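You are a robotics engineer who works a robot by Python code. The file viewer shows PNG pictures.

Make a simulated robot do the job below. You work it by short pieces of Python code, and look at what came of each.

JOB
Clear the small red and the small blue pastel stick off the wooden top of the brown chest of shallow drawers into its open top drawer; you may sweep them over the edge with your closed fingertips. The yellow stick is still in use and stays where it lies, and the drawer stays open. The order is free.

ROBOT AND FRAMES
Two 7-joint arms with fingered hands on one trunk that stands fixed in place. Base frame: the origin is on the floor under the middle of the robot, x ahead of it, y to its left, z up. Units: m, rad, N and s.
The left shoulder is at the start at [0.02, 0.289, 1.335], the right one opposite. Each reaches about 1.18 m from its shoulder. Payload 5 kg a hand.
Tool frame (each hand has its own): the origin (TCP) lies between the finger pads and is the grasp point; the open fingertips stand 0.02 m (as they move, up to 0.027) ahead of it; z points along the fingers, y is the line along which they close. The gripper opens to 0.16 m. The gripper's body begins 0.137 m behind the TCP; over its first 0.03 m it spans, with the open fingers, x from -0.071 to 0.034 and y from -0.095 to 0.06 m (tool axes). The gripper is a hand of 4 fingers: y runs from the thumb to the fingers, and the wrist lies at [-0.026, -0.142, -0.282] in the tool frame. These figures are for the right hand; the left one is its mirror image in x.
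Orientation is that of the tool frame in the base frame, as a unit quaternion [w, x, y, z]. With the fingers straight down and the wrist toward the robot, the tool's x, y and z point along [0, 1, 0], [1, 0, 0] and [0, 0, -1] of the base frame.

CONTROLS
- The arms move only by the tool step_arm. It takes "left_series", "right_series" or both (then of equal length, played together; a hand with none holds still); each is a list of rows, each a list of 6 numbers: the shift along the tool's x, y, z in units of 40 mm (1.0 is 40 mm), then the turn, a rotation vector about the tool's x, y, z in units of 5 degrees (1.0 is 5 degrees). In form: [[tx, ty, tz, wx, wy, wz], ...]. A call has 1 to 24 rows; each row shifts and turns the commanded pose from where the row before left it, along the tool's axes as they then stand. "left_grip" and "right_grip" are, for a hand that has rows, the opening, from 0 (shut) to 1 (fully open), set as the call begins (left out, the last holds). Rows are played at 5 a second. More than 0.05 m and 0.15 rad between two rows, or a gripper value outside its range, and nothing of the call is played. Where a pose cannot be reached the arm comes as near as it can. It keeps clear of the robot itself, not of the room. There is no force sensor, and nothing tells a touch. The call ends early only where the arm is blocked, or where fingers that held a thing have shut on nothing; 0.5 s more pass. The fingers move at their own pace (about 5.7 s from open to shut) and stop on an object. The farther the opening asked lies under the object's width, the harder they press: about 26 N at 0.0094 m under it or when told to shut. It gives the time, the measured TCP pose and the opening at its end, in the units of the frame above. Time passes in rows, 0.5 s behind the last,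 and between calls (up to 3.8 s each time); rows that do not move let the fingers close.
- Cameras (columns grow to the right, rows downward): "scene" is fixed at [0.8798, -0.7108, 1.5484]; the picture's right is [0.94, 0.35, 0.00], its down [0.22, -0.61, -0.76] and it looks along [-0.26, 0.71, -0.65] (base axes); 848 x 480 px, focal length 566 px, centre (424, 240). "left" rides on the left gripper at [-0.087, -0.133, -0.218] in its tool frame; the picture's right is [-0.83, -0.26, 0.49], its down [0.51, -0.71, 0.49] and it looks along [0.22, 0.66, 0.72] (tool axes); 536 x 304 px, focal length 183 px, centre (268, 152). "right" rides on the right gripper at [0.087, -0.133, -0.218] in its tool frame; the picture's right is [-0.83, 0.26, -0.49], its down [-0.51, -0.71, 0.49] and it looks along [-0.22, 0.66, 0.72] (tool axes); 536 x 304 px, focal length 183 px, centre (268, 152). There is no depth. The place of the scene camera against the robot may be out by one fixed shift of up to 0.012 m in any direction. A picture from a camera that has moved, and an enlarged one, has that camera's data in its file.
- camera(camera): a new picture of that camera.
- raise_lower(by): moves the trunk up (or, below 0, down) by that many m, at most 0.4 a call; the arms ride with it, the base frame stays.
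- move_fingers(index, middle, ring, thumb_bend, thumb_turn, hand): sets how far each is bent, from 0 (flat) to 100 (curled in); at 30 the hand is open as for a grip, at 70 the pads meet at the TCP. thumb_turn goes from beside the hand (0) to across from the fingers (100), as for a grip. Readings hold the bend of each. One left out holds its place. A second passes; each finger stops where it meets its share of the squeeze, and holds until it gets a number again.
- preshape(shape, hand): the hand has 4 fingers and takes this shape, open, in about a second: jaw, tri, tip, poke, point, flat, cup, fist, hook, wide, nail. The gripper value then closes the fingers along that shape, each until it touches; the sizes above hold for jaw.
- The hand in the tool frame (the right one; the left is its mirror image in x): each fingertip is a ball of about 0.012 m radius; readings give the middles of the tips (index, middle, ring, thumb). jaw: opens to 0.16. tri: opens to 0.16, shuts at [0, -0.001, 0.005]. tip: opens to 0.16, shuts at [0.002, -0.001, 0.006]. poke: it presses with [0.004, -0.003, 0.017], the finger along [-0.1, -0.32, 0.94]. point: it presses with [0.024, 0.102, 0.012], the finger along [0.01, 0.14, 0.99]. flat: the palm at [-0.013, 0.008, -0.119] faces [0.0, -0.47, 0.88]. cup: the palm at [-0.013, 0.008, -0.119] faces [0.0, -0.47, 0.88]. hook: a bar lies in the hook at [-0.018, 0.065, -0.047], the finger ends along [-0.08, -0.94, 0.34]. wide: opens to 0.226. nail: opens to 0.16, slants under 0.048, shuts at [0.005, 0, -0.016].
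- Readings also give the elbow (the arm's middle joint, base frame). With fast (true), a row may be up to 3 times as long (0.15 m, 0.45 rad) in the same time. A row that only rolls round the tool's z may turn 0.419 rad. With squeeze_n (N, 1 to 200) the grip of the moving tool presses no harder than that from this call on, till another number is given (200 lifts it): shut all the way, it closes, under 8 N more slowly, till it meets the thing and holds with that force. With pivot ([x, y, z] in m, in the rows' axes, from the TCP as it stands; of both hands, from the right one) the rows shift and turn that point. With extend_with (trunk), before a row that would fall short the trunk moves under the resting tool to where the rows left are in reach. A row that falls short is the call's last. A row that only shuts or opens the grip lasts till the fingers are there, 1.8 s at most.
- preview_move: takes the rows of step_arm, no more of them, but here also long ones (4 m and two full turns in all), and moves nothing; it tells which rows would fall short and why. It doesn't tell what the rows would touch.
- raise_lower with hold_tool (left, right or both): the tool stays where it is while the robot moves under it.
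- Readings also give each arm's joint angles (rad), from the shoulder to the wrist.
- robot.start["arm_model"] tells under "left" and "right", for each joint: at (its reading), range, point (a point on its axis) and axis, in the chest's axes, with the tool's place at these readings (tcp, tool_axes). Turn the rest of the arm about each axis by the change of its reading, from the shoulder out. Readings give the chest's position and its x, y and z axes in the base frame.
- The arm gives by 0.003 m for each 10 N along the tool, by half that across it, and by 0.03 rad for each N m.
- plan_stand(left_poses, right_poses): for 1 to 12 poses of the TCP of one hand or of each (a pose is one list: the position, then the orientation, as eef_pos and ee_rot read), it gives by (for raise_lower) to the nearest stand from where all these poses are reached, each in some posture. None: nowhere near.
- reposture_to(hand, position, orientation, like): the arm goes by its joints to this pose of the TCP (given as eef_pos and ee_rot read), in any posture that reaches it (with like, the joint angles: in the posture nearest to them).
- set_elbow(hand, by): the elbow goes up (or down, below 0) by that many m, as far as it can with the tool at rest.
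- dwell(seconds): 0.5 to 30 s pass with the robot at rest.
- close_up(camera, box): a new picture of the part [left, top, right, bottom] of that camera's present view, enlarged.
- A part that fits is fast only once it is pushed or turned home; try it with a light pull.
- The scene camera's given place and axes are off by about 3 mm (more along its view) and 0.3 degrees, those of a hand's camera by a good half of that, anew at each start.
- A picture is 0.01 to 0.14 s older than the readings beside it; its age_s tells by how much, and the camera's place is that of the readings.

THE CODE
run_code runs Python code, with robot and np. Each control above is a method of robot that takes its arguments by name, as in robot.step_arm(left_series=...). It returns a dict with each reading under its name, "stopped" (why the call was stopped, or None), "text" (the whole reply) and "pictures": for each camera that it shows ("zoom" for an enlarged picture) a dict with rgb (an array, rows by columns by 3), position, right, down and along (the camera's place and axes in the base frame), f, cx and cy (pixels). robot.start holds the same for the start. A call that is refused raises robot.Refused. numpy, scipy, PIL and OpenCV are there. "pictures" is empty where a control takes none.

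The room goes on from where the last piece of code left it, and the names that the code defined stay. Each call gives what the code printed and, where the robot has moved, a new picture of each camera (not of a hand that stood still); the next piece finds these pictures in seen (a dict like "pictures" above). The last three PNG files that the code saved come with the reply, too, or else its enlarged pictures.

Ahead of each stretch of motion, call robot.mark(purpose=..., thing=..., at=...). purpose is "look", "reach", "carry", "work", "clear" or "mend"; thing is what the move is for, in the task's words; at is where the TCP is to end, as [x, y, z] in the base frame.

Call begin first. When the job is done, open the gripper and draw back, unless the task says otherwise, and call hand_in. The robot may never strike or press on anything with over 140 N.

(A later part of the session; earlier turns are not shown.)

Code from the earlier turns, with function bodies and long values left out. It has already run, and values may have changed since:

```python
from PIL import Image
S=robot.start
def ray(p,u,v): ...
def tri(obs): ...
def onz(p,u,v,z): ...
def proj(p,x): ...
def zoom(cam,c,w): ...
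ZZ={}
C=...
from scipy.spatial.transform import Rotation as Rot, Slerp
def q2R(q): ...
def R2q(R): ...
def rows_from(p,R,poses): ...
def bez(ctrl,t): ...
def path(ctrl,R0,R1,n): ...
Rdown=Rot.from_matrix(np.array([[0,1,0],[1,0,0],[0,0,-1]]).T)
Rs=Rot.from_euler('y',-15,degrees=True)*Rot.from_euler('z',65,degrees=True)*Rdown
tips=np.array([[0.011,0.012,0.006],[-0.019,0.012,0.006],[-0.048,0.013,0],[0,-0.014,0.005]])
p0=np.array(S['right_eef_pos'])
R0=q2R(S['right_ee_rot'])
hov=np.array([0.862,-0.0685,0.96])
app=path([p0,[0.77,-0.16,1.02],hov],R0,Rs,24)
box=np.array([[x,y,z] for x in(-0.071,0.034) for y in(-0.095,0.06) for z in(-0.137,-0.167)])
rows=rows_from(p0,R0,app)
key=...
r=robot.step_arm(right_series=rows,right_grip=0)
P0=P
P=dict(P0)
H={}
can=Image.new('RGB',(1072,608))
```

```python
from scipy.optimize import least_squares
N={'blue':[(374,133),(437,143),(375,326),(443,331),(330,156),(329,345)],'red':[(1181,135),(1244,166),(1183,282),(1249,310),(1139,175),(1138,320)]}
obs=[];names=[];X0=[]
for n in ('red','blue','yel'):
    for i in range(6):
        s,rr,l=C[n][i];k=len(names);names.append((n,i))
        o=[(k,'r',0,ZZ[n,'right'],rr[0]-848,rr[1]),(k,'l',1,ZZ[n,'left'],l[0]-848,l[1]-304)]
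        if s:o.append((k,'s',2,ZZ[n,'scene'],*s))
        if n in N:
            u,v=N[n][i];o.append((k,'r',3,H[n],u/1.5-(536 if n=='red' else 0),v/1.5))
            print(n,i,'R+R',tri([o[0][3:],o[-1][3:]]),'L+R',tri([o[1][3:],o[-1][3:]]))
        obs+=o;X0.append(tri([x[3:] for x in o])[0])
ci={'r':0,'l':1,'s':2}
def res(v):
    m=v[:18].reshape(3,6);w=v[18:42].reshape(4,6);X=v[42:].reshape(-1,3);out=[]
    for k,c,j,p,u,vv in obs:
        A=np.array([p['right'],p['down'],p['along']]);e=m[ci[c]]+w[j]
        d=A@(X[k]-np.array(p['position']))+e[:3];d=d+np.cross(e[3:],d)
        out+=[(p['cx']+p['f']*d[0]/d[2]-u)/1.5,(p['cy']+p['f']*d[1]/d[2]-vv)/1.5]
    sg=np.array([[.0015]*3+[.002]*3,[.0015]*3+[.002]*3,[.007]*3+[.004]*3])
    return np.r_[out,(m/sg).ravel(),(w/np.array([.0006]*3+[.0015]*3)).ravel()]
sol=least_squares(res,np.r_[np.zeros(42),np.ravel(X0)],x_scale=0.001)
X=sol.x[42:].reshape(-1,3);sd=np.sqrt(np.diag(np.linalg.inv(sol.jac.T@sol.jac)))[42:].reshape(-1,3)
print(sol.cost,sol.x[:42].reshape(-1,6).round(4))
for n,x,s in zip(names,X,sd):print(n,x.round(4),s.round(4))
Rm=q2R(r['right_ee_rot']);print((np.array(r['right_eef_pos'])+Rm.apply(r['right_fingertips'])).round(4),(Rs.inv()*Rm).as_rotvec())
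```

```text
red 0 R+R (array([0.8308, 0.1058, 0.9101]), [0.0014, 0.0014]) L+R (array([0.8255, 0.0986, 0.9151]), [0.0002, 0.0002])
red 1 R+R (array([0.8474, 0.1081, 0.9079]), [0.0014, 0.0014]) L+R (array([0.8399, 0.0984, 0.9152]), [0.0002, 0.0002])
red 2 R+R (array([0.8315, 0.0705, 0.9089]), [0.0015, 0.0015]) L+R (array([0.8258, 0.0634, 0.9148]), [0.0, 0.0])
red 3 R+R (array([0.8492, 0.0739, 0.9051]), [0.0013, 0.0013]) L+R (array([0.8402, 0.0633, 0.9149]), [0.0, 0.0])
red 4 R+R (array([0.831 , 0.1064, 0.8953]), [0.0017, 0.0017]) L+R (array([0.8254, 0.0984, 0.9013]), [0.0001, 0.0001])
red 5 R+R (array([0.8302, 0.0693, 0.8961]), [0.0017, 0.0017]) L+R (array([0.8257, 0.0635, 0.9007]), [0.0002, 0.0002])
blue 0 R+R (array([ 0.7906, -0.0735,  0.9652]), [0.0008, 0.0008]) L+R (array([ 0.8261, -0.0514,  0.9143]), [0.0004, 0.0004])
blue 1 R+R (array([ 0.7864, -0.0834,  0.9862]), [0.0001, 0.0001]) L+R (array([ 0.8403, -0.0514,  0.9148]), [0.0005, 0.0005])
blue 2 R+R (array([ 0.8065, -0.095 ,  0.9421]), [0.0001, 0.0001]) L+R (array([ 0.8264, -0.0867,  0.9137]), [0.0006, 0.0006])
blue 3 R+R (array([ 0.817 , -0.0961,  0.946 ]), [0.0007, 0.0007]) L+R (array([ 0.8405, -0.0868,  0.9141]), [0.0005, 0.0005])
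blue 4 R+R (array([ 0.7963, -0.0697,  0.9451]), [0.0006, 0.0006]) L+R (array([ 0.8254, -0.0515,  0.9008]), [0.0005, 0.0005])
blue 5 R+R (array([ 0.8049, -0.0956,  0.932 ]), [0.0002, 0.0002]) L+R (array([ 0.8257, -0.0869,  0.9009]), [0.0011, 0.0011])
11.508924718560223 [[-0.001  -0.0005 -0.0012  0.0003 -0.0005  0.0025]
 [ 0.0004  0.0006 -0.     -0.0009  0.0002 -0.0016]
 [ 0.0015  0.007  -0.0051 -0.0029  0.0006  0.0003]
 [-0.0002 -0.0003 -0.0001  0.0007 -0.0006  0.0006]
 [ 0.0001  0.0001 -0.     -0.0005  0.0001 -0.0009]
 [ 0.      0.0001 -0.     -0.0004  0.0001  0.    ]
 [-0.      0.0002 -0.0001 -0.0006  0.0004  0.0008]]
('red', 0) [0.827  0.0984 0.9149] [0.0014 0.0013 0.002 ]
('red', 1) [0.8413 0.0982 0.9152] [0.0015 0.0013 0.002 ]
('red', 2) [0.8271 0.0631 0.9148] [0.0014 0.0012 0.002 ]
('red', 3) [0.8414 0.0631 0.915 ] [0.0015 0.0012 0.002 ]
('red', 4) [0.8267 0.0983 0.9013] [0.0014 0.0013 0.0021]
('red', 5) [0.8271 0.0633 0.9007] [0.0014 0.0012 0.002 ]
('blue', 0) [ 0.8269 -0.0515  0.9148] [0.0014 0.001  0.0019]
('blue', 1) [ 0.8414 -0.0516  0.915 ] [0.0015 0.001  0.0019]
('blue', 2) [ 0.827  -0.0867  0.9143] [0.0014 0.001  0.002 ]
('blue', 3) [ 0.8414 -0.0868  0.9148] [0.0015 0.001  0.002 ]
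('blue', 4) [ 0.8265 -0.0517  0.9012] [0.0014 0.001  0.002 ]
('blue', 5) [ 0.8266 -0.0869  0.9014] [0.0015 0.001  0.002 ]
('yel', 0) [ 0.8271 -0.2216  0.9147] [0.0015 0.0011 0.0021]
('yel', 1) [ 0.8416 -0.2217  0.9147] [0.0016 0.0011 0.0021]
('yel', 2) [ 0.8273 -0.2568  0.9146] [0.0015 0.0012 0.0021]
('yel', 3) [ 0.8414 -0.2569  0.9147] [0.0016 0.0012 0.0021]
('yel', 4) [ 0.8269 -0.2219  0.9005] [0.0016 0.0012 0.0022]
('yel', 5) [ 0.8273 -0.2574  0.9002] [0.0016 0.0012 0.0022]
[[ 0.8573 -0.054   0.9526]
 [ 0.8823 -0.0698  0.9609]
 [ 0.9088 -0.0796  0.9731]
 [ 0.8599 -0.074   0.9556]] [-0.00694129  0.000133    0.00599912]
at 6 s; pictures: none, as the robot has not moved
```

```python
Rw=Rot.from_euler('y',-15,degrees=True)*Rot.from_euler('z',59,degrees=True)*Rdown
t=Rw.apply(r['right_fingertips']);print(t.round(4))
dy=(t[0,1]+t[3,1])/2
def now(r): return np.array(r['right_eef_pos']),q2R(r['right_ee_rot'])
p,R=now(r)
goal=np.array([0.866,-0.069-dy,0.924])
robot.mark(purpose='reach',thing='small blue pastel stick',at=goal.tolist())
r=robot.step_arm(right_series=rows_from(p,R,path([p,goal],R,Rw,7)))
p,R=now(r);print(r['stopped'],p,goal,(Rw.inv()*R).as_rotvec(),r['right_fingertips'],(p+R.apply(r['right_fingertips'])).round(4))
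def look(x,ws=(130,90,160)):
    global P
    for c in('right','left','scene'): P[c]=robot.camera(camera=c)['pictures'][c]
    can=Image.new('RGB',(848+536,608));o={}
    for c,off,w in zip(('right','left','scene'),((848,0),(848,304),(0,0)),ws):
        h,W=P[c]['rgb'].shape[:2];u=proj(P[c],x);u=np.clip(u,[w/2,w*h/W/2],[W-w/2,h-w*h/W/2])
        o[c]=zoom(c,u,w);can.paste(Image.fromarray(o[c]['rgb']),off)
    can.save('look.png');return o
o=look([0.85,-0.069,0.915])
```

```text
[[-0.0035  0.0132 -0.0075]
 [ 0.0198 -0.005   0.0004]
 [ 0.0453 -0.0176  0.0123]
 [-0.0029 -0.007  -0.0048]]
None [ 0.8643 -0.0738  0.9254] [ 0.866      -0.07212426  0.924     ] [-0.00132119 -0.00197931 -0.00410962] [[0.0124, 0.0083, 0.0058], [-0.0184, 0.005, 0.0054], [-0.0493, 0.0091, -0.0002], [-0.0008, -0.008, 0.0022]] [[ 0.8596 -0.0603  0.9181]
 [ 0.8834 -0.0789  0.925 ]
 [ 0.9096 -0.0912  0.9379]
 [ 0.8616 -0.0811  0.9224]]
at 8 s; pictures: scene, right, look.png
```

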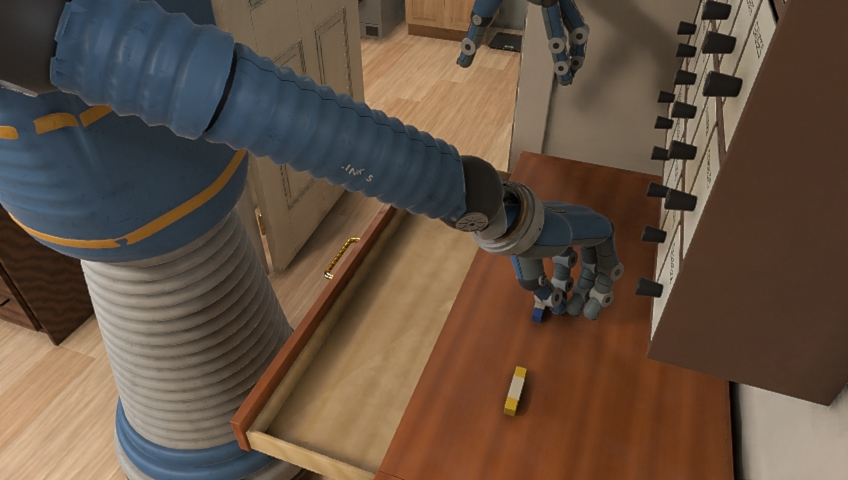

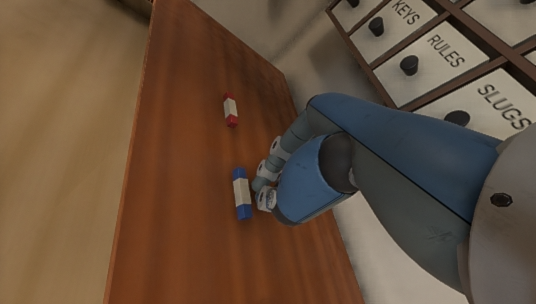

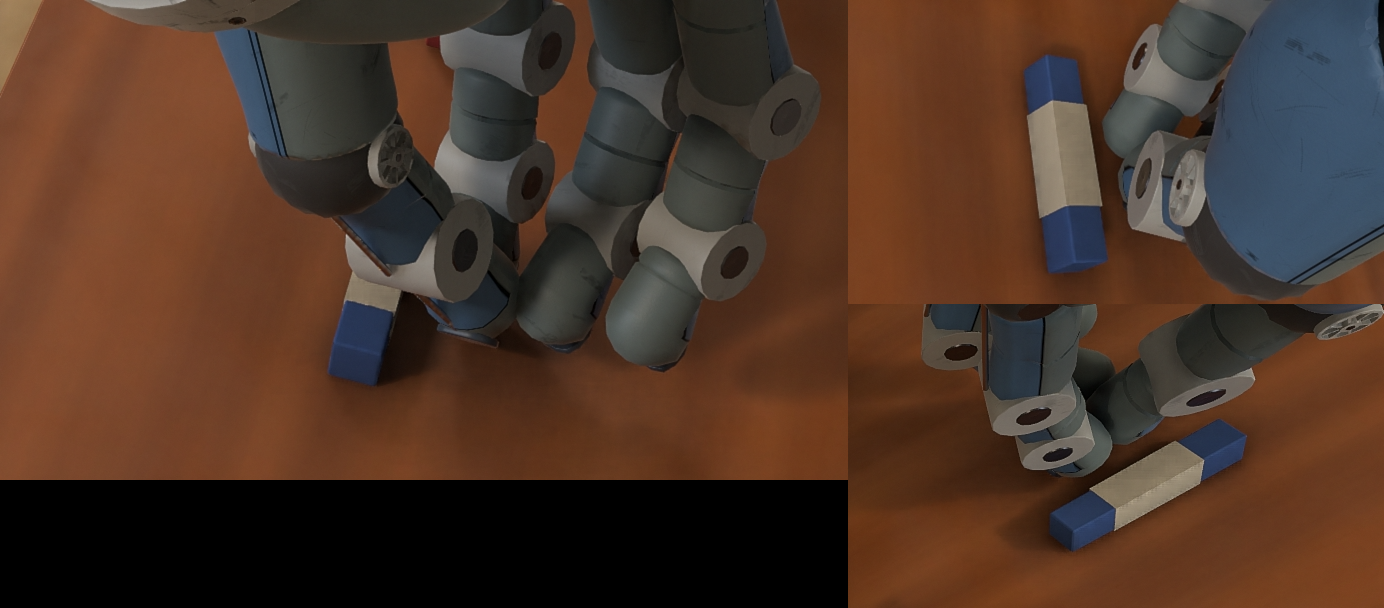

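```python
M=sol.x[:18].reshape(3,6).copy();Wv=sol.x[18:42].reshape(4,6);M[1]+=Wv[1];M[2]+=Wv[2]
def fix(p,c):
    e=M[ci[c]];A=np.array([p['right'],p['down'],p['along']]);B=Rot.from_rotvec(e[3:]).as_matrix()@A
    q=dict(p);q['position']=np.array(p['position'])-A.T@e[:3];q['right'],q['down'],q['along']=B;return q
print('edge',[onz(fix(P['right'],'r'),u,v,0.9005) for u,v in[(153,5),(128,150),(103,300)]],[onz(fix(P0['scene'],'s'),u/2,v/2,0.9005) for u,v in [(1042,306),(750,955)]])
print('nail',tri([(fix(o['scene'],'s'),440,329),(fix(o['right'],'r'),1125-848,202)]))
a=robot.close_up(camera='right',box=[268-H['blue']['cx']*100/536,152-H['blue']['cy']*100/536,368-H['blue']['cx']*100/536,152+(304-H['blue']['cy'])*100/536])['pictures']['zoom']
Image.fromarray(np.hstack([H['blue']['rgb'][:,336:],a['rgb'][:,336:]])).resize((1200,912),Image.LANCZOS).save('a.png')
o=look([0.855,-0.072,0.912],(70,45,90))
```

```text
edge [array([0.7031, 0.26  , 0.9005]), array([ 0.7017, -0.03  ,  0.9005]), array([ 0.7016, -0.1522,  0.9005])] [array([0.7046, 0.3673, 0.9005]), array([ 0.7055, -0.4118,  0.9005])]
nail (array([ 0.8549, -0.0858,  0.9117]), [0.0001, 0.0001])
at 8 s; pictures: a.png, look.png
```

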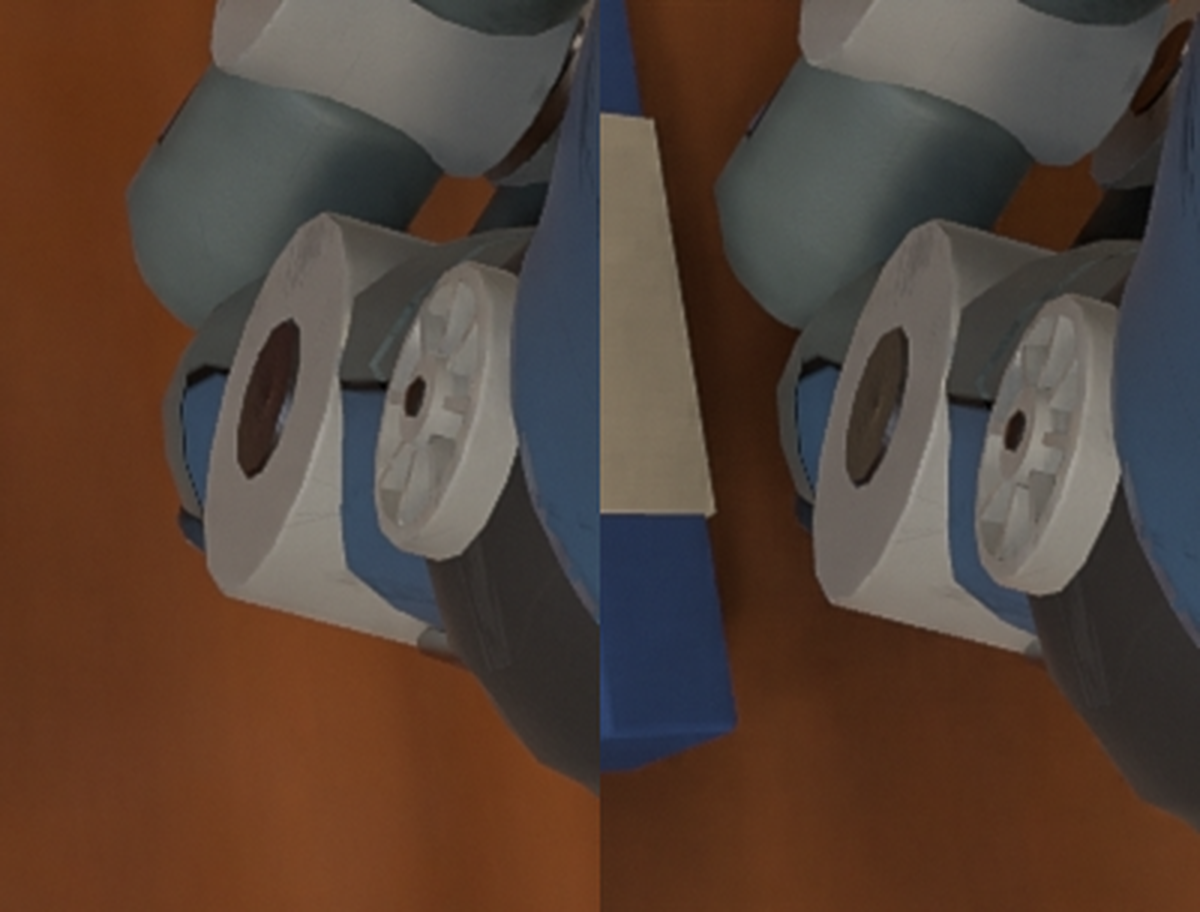

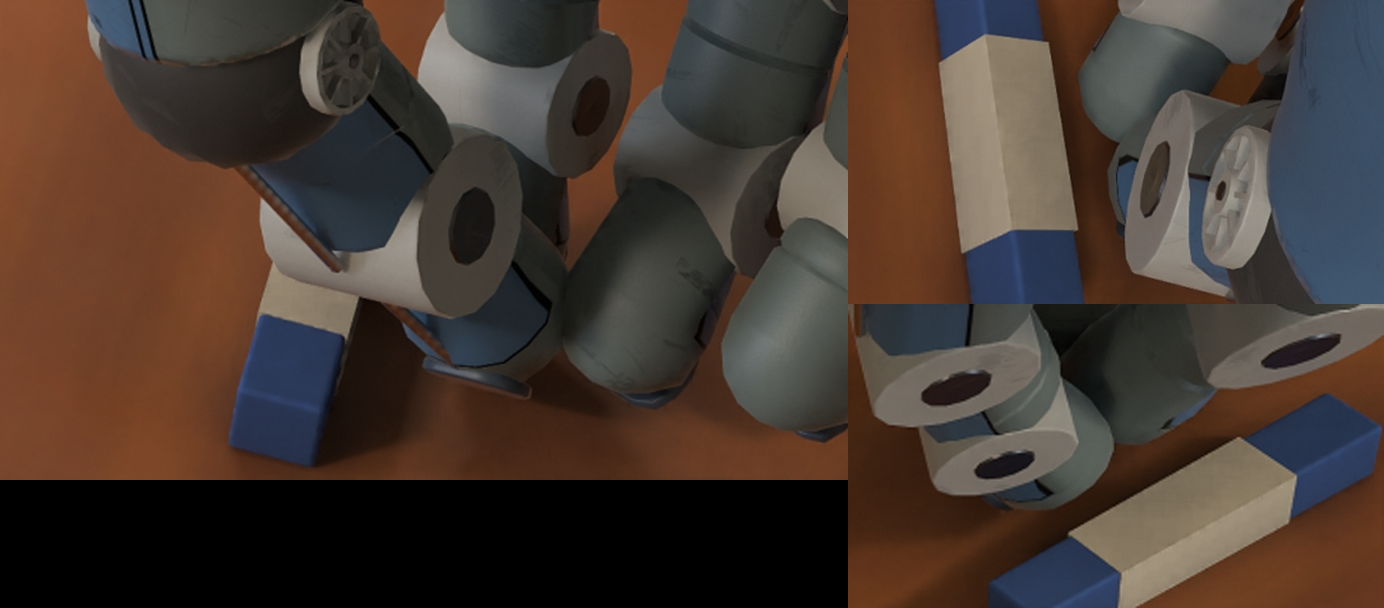

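```python
k,e=tri([(fix(o['left'],'l'),1301-848,351-304),(fix(o['right'],'r'),1155-848,178)]);print(k,e)
kt=R.inv().apply(k-p);nt=R.inv().apply(np.array([0.8549,-0.0858,0.9117])-p)
ang=np.linspace(0,6.28,24);rim=kt+0.0125*np.c_[0*ang,np.cos(ang),np.sin(ang)]
for roll in(0,4,6,8):
    Rx=Rot.from_euler('x',roll,degrees=True)*Rw
    t=Rx.apply(r['right_fingertips']);w=Rx.apply(rim)
    print(roll,t[0].round(4),t[3].round(4),'nail',Rx.apply(nt).round(4),'rim',w[w[:,2].argmin()].round(4))
```

```text
[ 0.8331 -0.0885  0.9447] [0.0006, 0.0006]
0 [-0.0046  0.0135 -0.0072] [-0.0027 -0.0073 -0.003 ] nail [-0.0095 -0.0119 -0.0137] rim [-0.0284 -0.0153  0.0072]
4 [-0.0046  0.014  -0.0063] [-0.0027 -0.007  -0.0035] nail [-0.0095 -0.011  -0.0145] rim [-0.0284 -0.0158  0.0061]
6 [-0.0046  0.0142 -0.0058] [-0.0027 -0.0069 -0.0038] nail [-0.0095 -0.0105 -0.0149] rim [-0.0302 -0.0188  0.0055]
8 [-0.0046  0.0144 -0.0053] [-0.0027 -0.0068 -0.004 ] nail [-0.0095 -0.0099 -0.0152] rim [-0.0302 -0.019   0.0048]
at 8 s; pictures: none, as the robot has not moved
```

```python
Rw2=Rot.from_euler('x',6,degrees=True)*Rot.from_euler('y',-15,degrees=True)*Rot.from_euler('z',55,degrees=True)*Rdown
t=Rw2.apply(r['right_fingertips']);print(t.round(4));dy=(t[0,1]+t[3,1])/2
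zs=0.922
p,R=now(r);end=np.array([0.700,-0.069-dy,zs]);n=20;sl=Slerp([0,1],Rot.concatenate([R,Rw2]));ps=[]
sm=lambda t:min(1,3*min(t,1)**2-2*min(t,1)**3)
for i in range(1,n+1):
    a=sm(i/n);b=sm(i/4)
    ps.append((p+(end-p)*np.array([a,b,b]),sl(b)))
robot.mark(purpose='work',thing='small blue pastel stick',at=end.tolist())
r=robot.step_arm(right_series=rows_from(p,R,ps))
p,R=now(r);print(r['stopped'],p,end,(Rw2.inv()*R).as_rotvec(),r['right_fingertips'])
o=look([0.68,-0.069,0.85],(200,140,240))
```

```text
[[-0.0037  0.0146 -0.0055]
 [ 0.0187 -0.0064 -0.0012]
 [ 0.044  -0.022   0.0098]
 [-0.0032 -0.0066 -0.0039]]
None [ 0.7001 -0.0731  0.9234] [ 0.7        -0.07296079  0.922     ] [ 0.01000995 -0.00566966 -0.00239712] [[0.0124, 0.0099, 0.0063], [-0.0201, 0.008, 0.006], [-0.0493, 0.0091, -0.0002], [-0.0018, -0.0111, 0.003]]
at 13 s; pictures: scene, right, look.png
```

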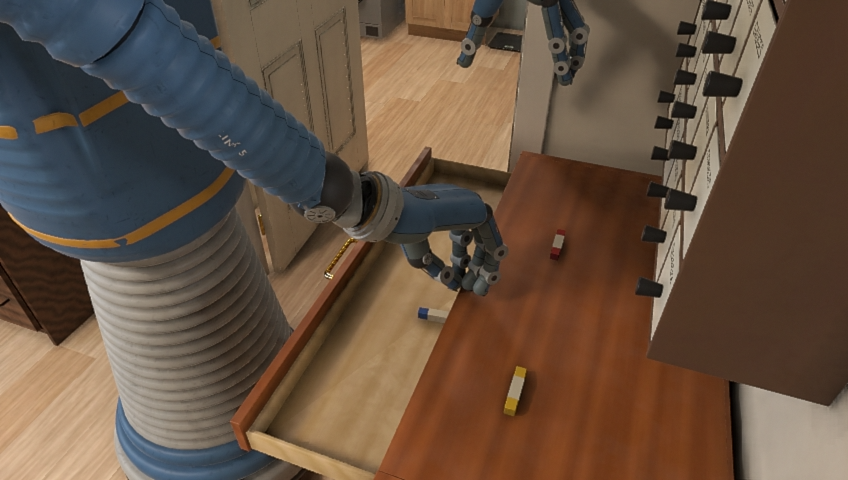

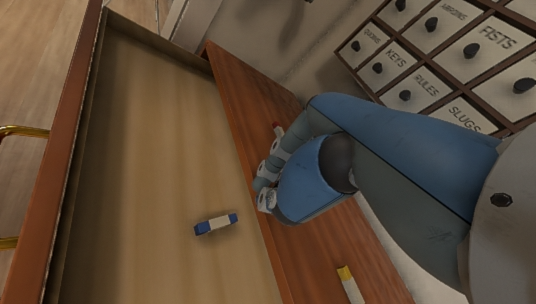

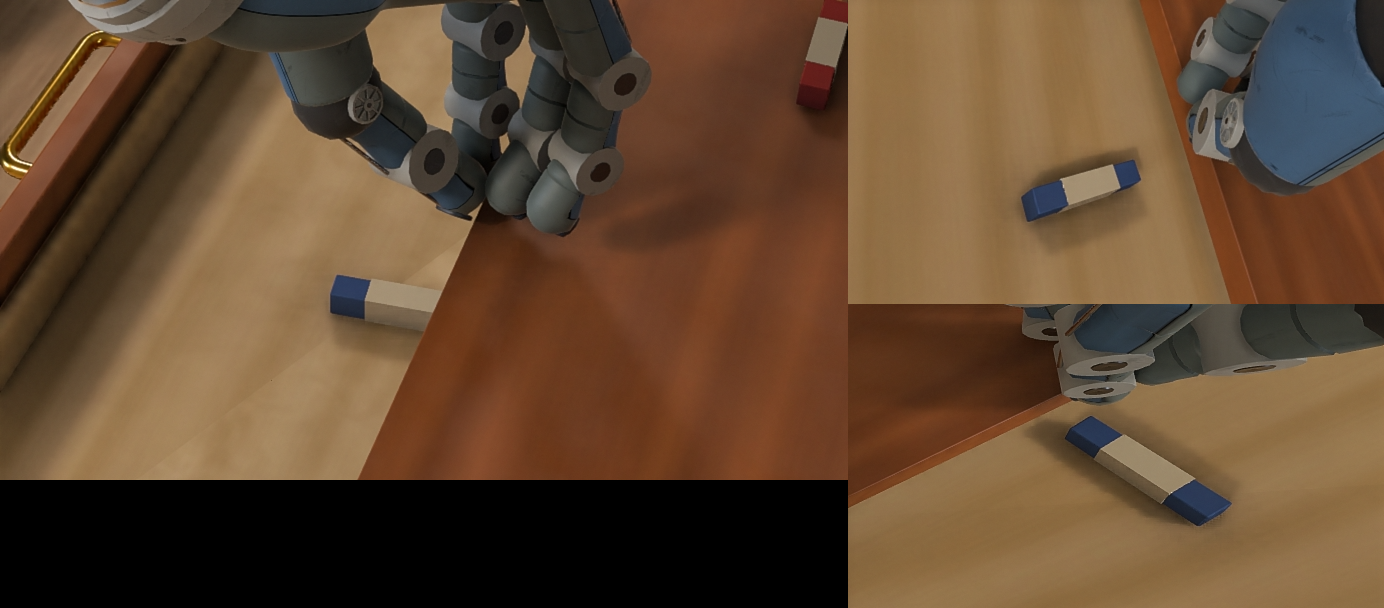

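```python
print('blue',tri([(fix(o['left'],'l'),1147-848,464-304),(fix(o['right'],'r'),1091-848,184)]))
goal=np.array([0.867,0.0807-dy,0.923])
ps=path([p,p+[0.04,0.02,0.04],goal+[0.006,-0.02,0.055],goal],R,Rw2,16)
lo,hi=np.array([0.827,0.046,0.9]),np.array([0.8414,0.116,0.915])
cl=min(np.linalg.norm(x-np.clip(x,lo,hi))-0.012 for pp,RR in ps for x in pp+RR.apply(r['right_fingertips']))
print('clear',cl,max((pp+RR.apply(box))[:,0].max() for pp,RR in ps))
assert cl>0.008
robot.mark(purpose='reach',thing='small red pastel stick',at=goal.tolist())
r=robot.step_arm(right_series=rows_from(p,R,ps))
p,R=now(r);print(r['stopped'],p,goal,(Rw2.inv()*R).as_rotvec(),(p+R.apply(r['right_fingertips'])).round(4))
o=look([0.85,0.081,0.915])
```

```text
blue (array([ 0.6727, -0.082 ,  0.8348]), [0.0014, 0.0014])
clear 0.009831296129611315 0.9211136849128776
None [0.8681 0.0764 0.9222] [0.867      0.07673921 0.923     ] [ 0.00163135  0.0009227  -0.0003477 ] [[0.8654 0.0923 0.9166]
 [0.888  0.0714 0.9217]
 [0.9121 0.0545 0.9319]
 [0.8644 0.0673 0.9178]]
at 17 s; pictures: scene, right, look.png
```

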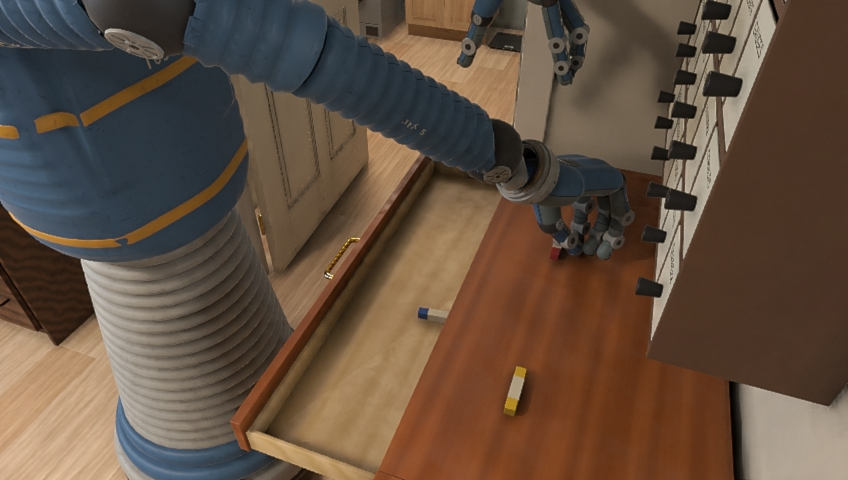

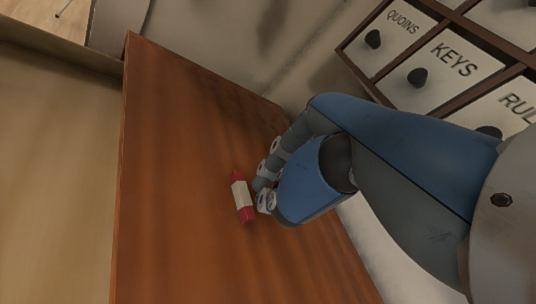

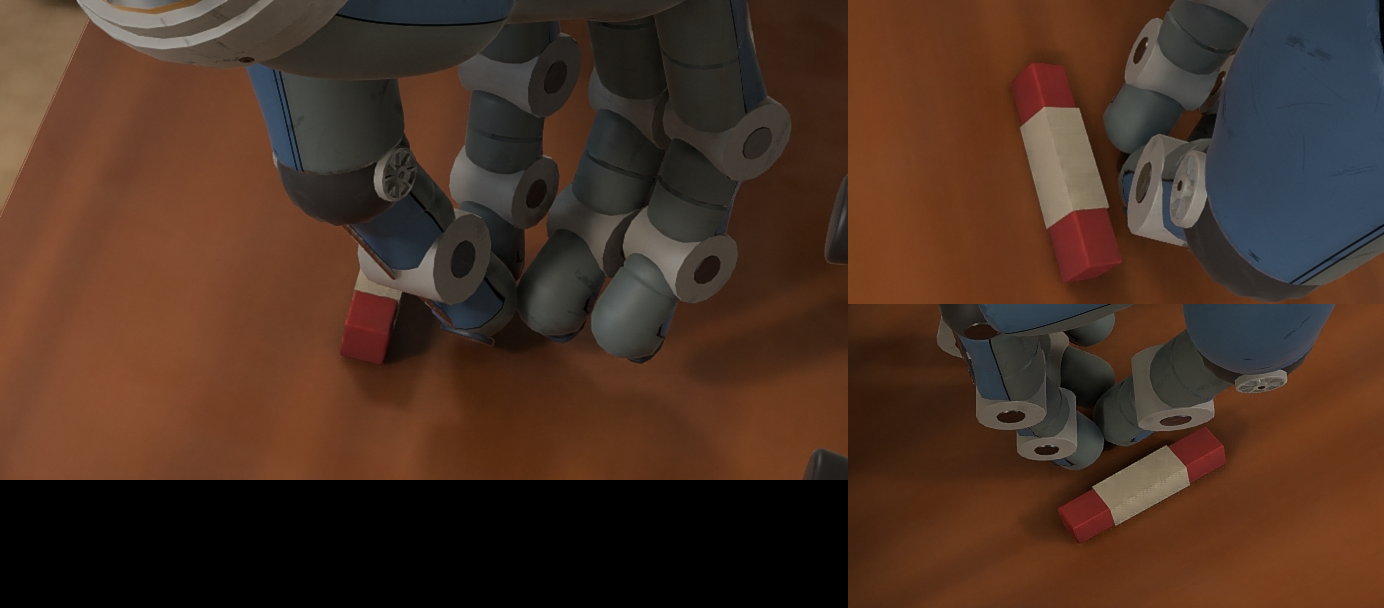

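```python
end=np.array([0.700,0.077,0.9222])
robot.mark(purpose='work',thing='small red pastel stick',at=end.tolist())
r=robot.step_arm(right_series=rows_from(p,R,path([p,end],R,Rw2,18)))
p,R=now(r);print(r['stopped'],p,r['right_elbow'])
o=look([0.68,0.08,0.85],(200,140,240))
```

```text
None [0.6999 0.0767 0.922 ] [0.4342, -0.2775, 1.513]
at 22 s; pictures: scene, right, look.png
```

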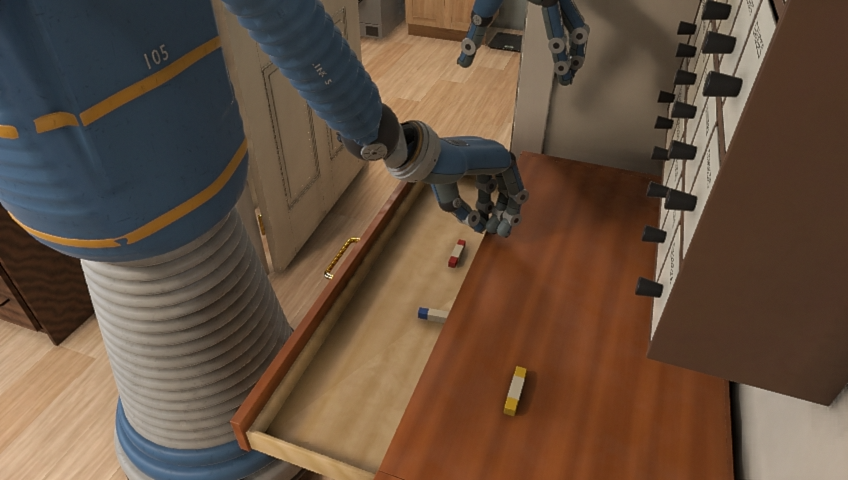

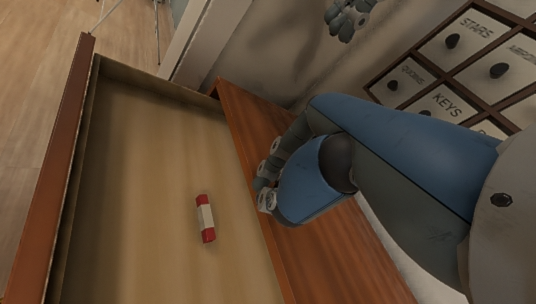

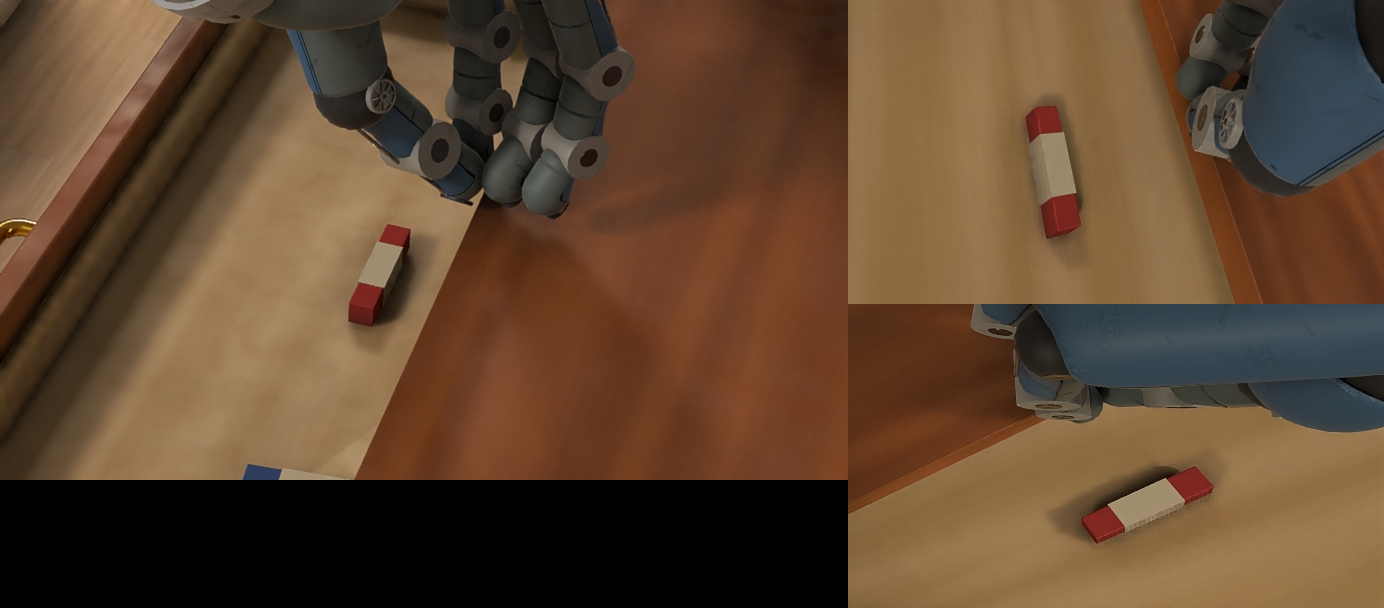

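```python
end=np.array([0.655,-0.16,1.09]);Re=Rot.from_euler('y',-5,degrees=True)*Rot.from_euler('z',25,degrees=True)*Rdown
n=22;sl=Slerp([0,1],Rot.concatenate([R,Re]))
ps=[(bez([p,p+[-0.015,0,0.07],end+[0.003,0.015,-0.005],end],i/n),sl(sm(i/n))) for i in range(1,n+1)]
rows=rows_from(p,R,ps);tx=robot.preview_move(right_series=rows)['text'];print(tx)
assert 'every row is in reach' in tx
robot.mark(purpose='clear',thing='small red pastel stick',at=end.tolist())
r=robot.step_arm(right_series=rows,right_grip=1)
print(r['stopped'],r['right_eef_pos'],r['right_gripper_width'])
a=zoom('scene',proj(P0['scene'],[0.8377,-0.2418,0.905]),140)
Image.fromarray(np.hstack([ZZ['yel','scene']['rgb'][:,200:650],a['rgb'][:,200:650]])).save('y.png')
Image.fromarray(robot.camera(camera='left')['pictures']['left']['rgb']).resize((1072,608)).save('l.png')
```

```text
every row is in reach
right fingertips at the last pose, as now bent (base frame): [[0.658, -0.144, 1.086], [0.669, -0.174, 1.087], [0.683, -0.199, 1.094], [0.646, -0.164, 1.089]]
None [0.6549, -0.1591, 1.0919] 0.1503
at 27 s; pictures: scene, right, y.png, l.png
```

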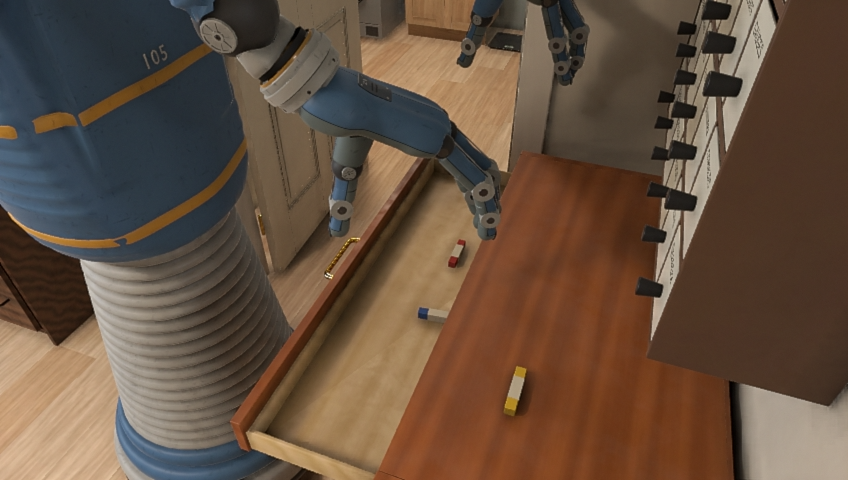

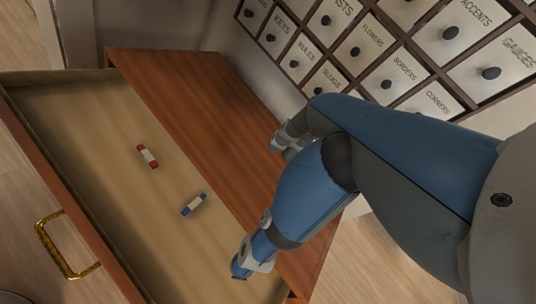

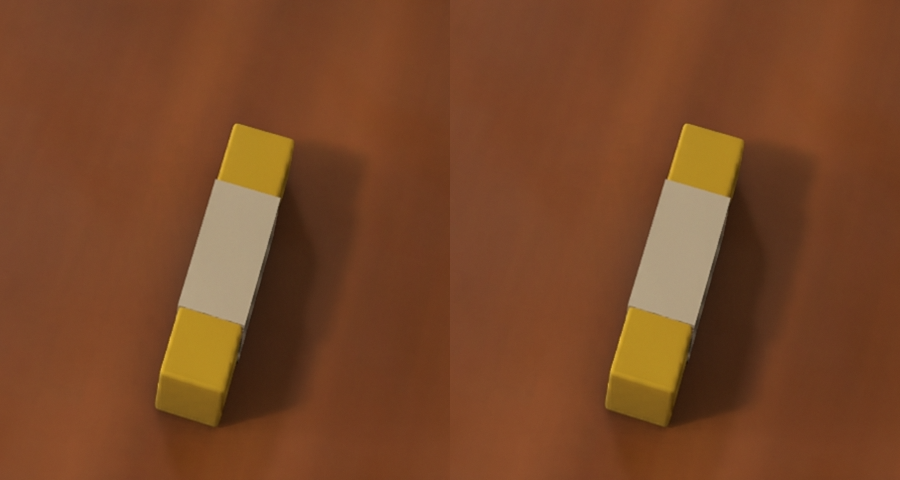

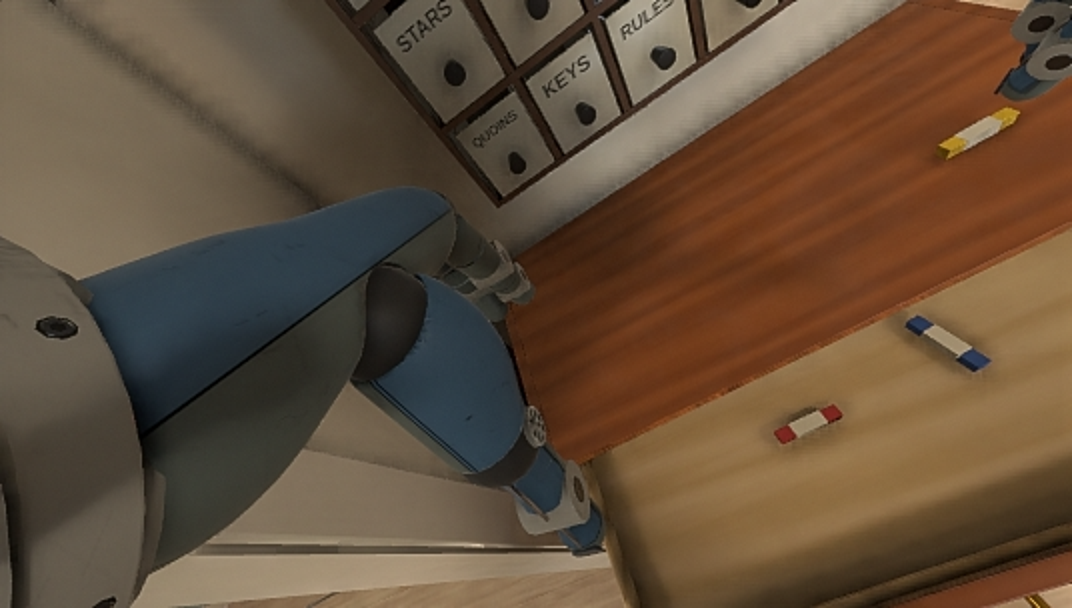

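Request:
hand_in()

```text
Handed in.
```

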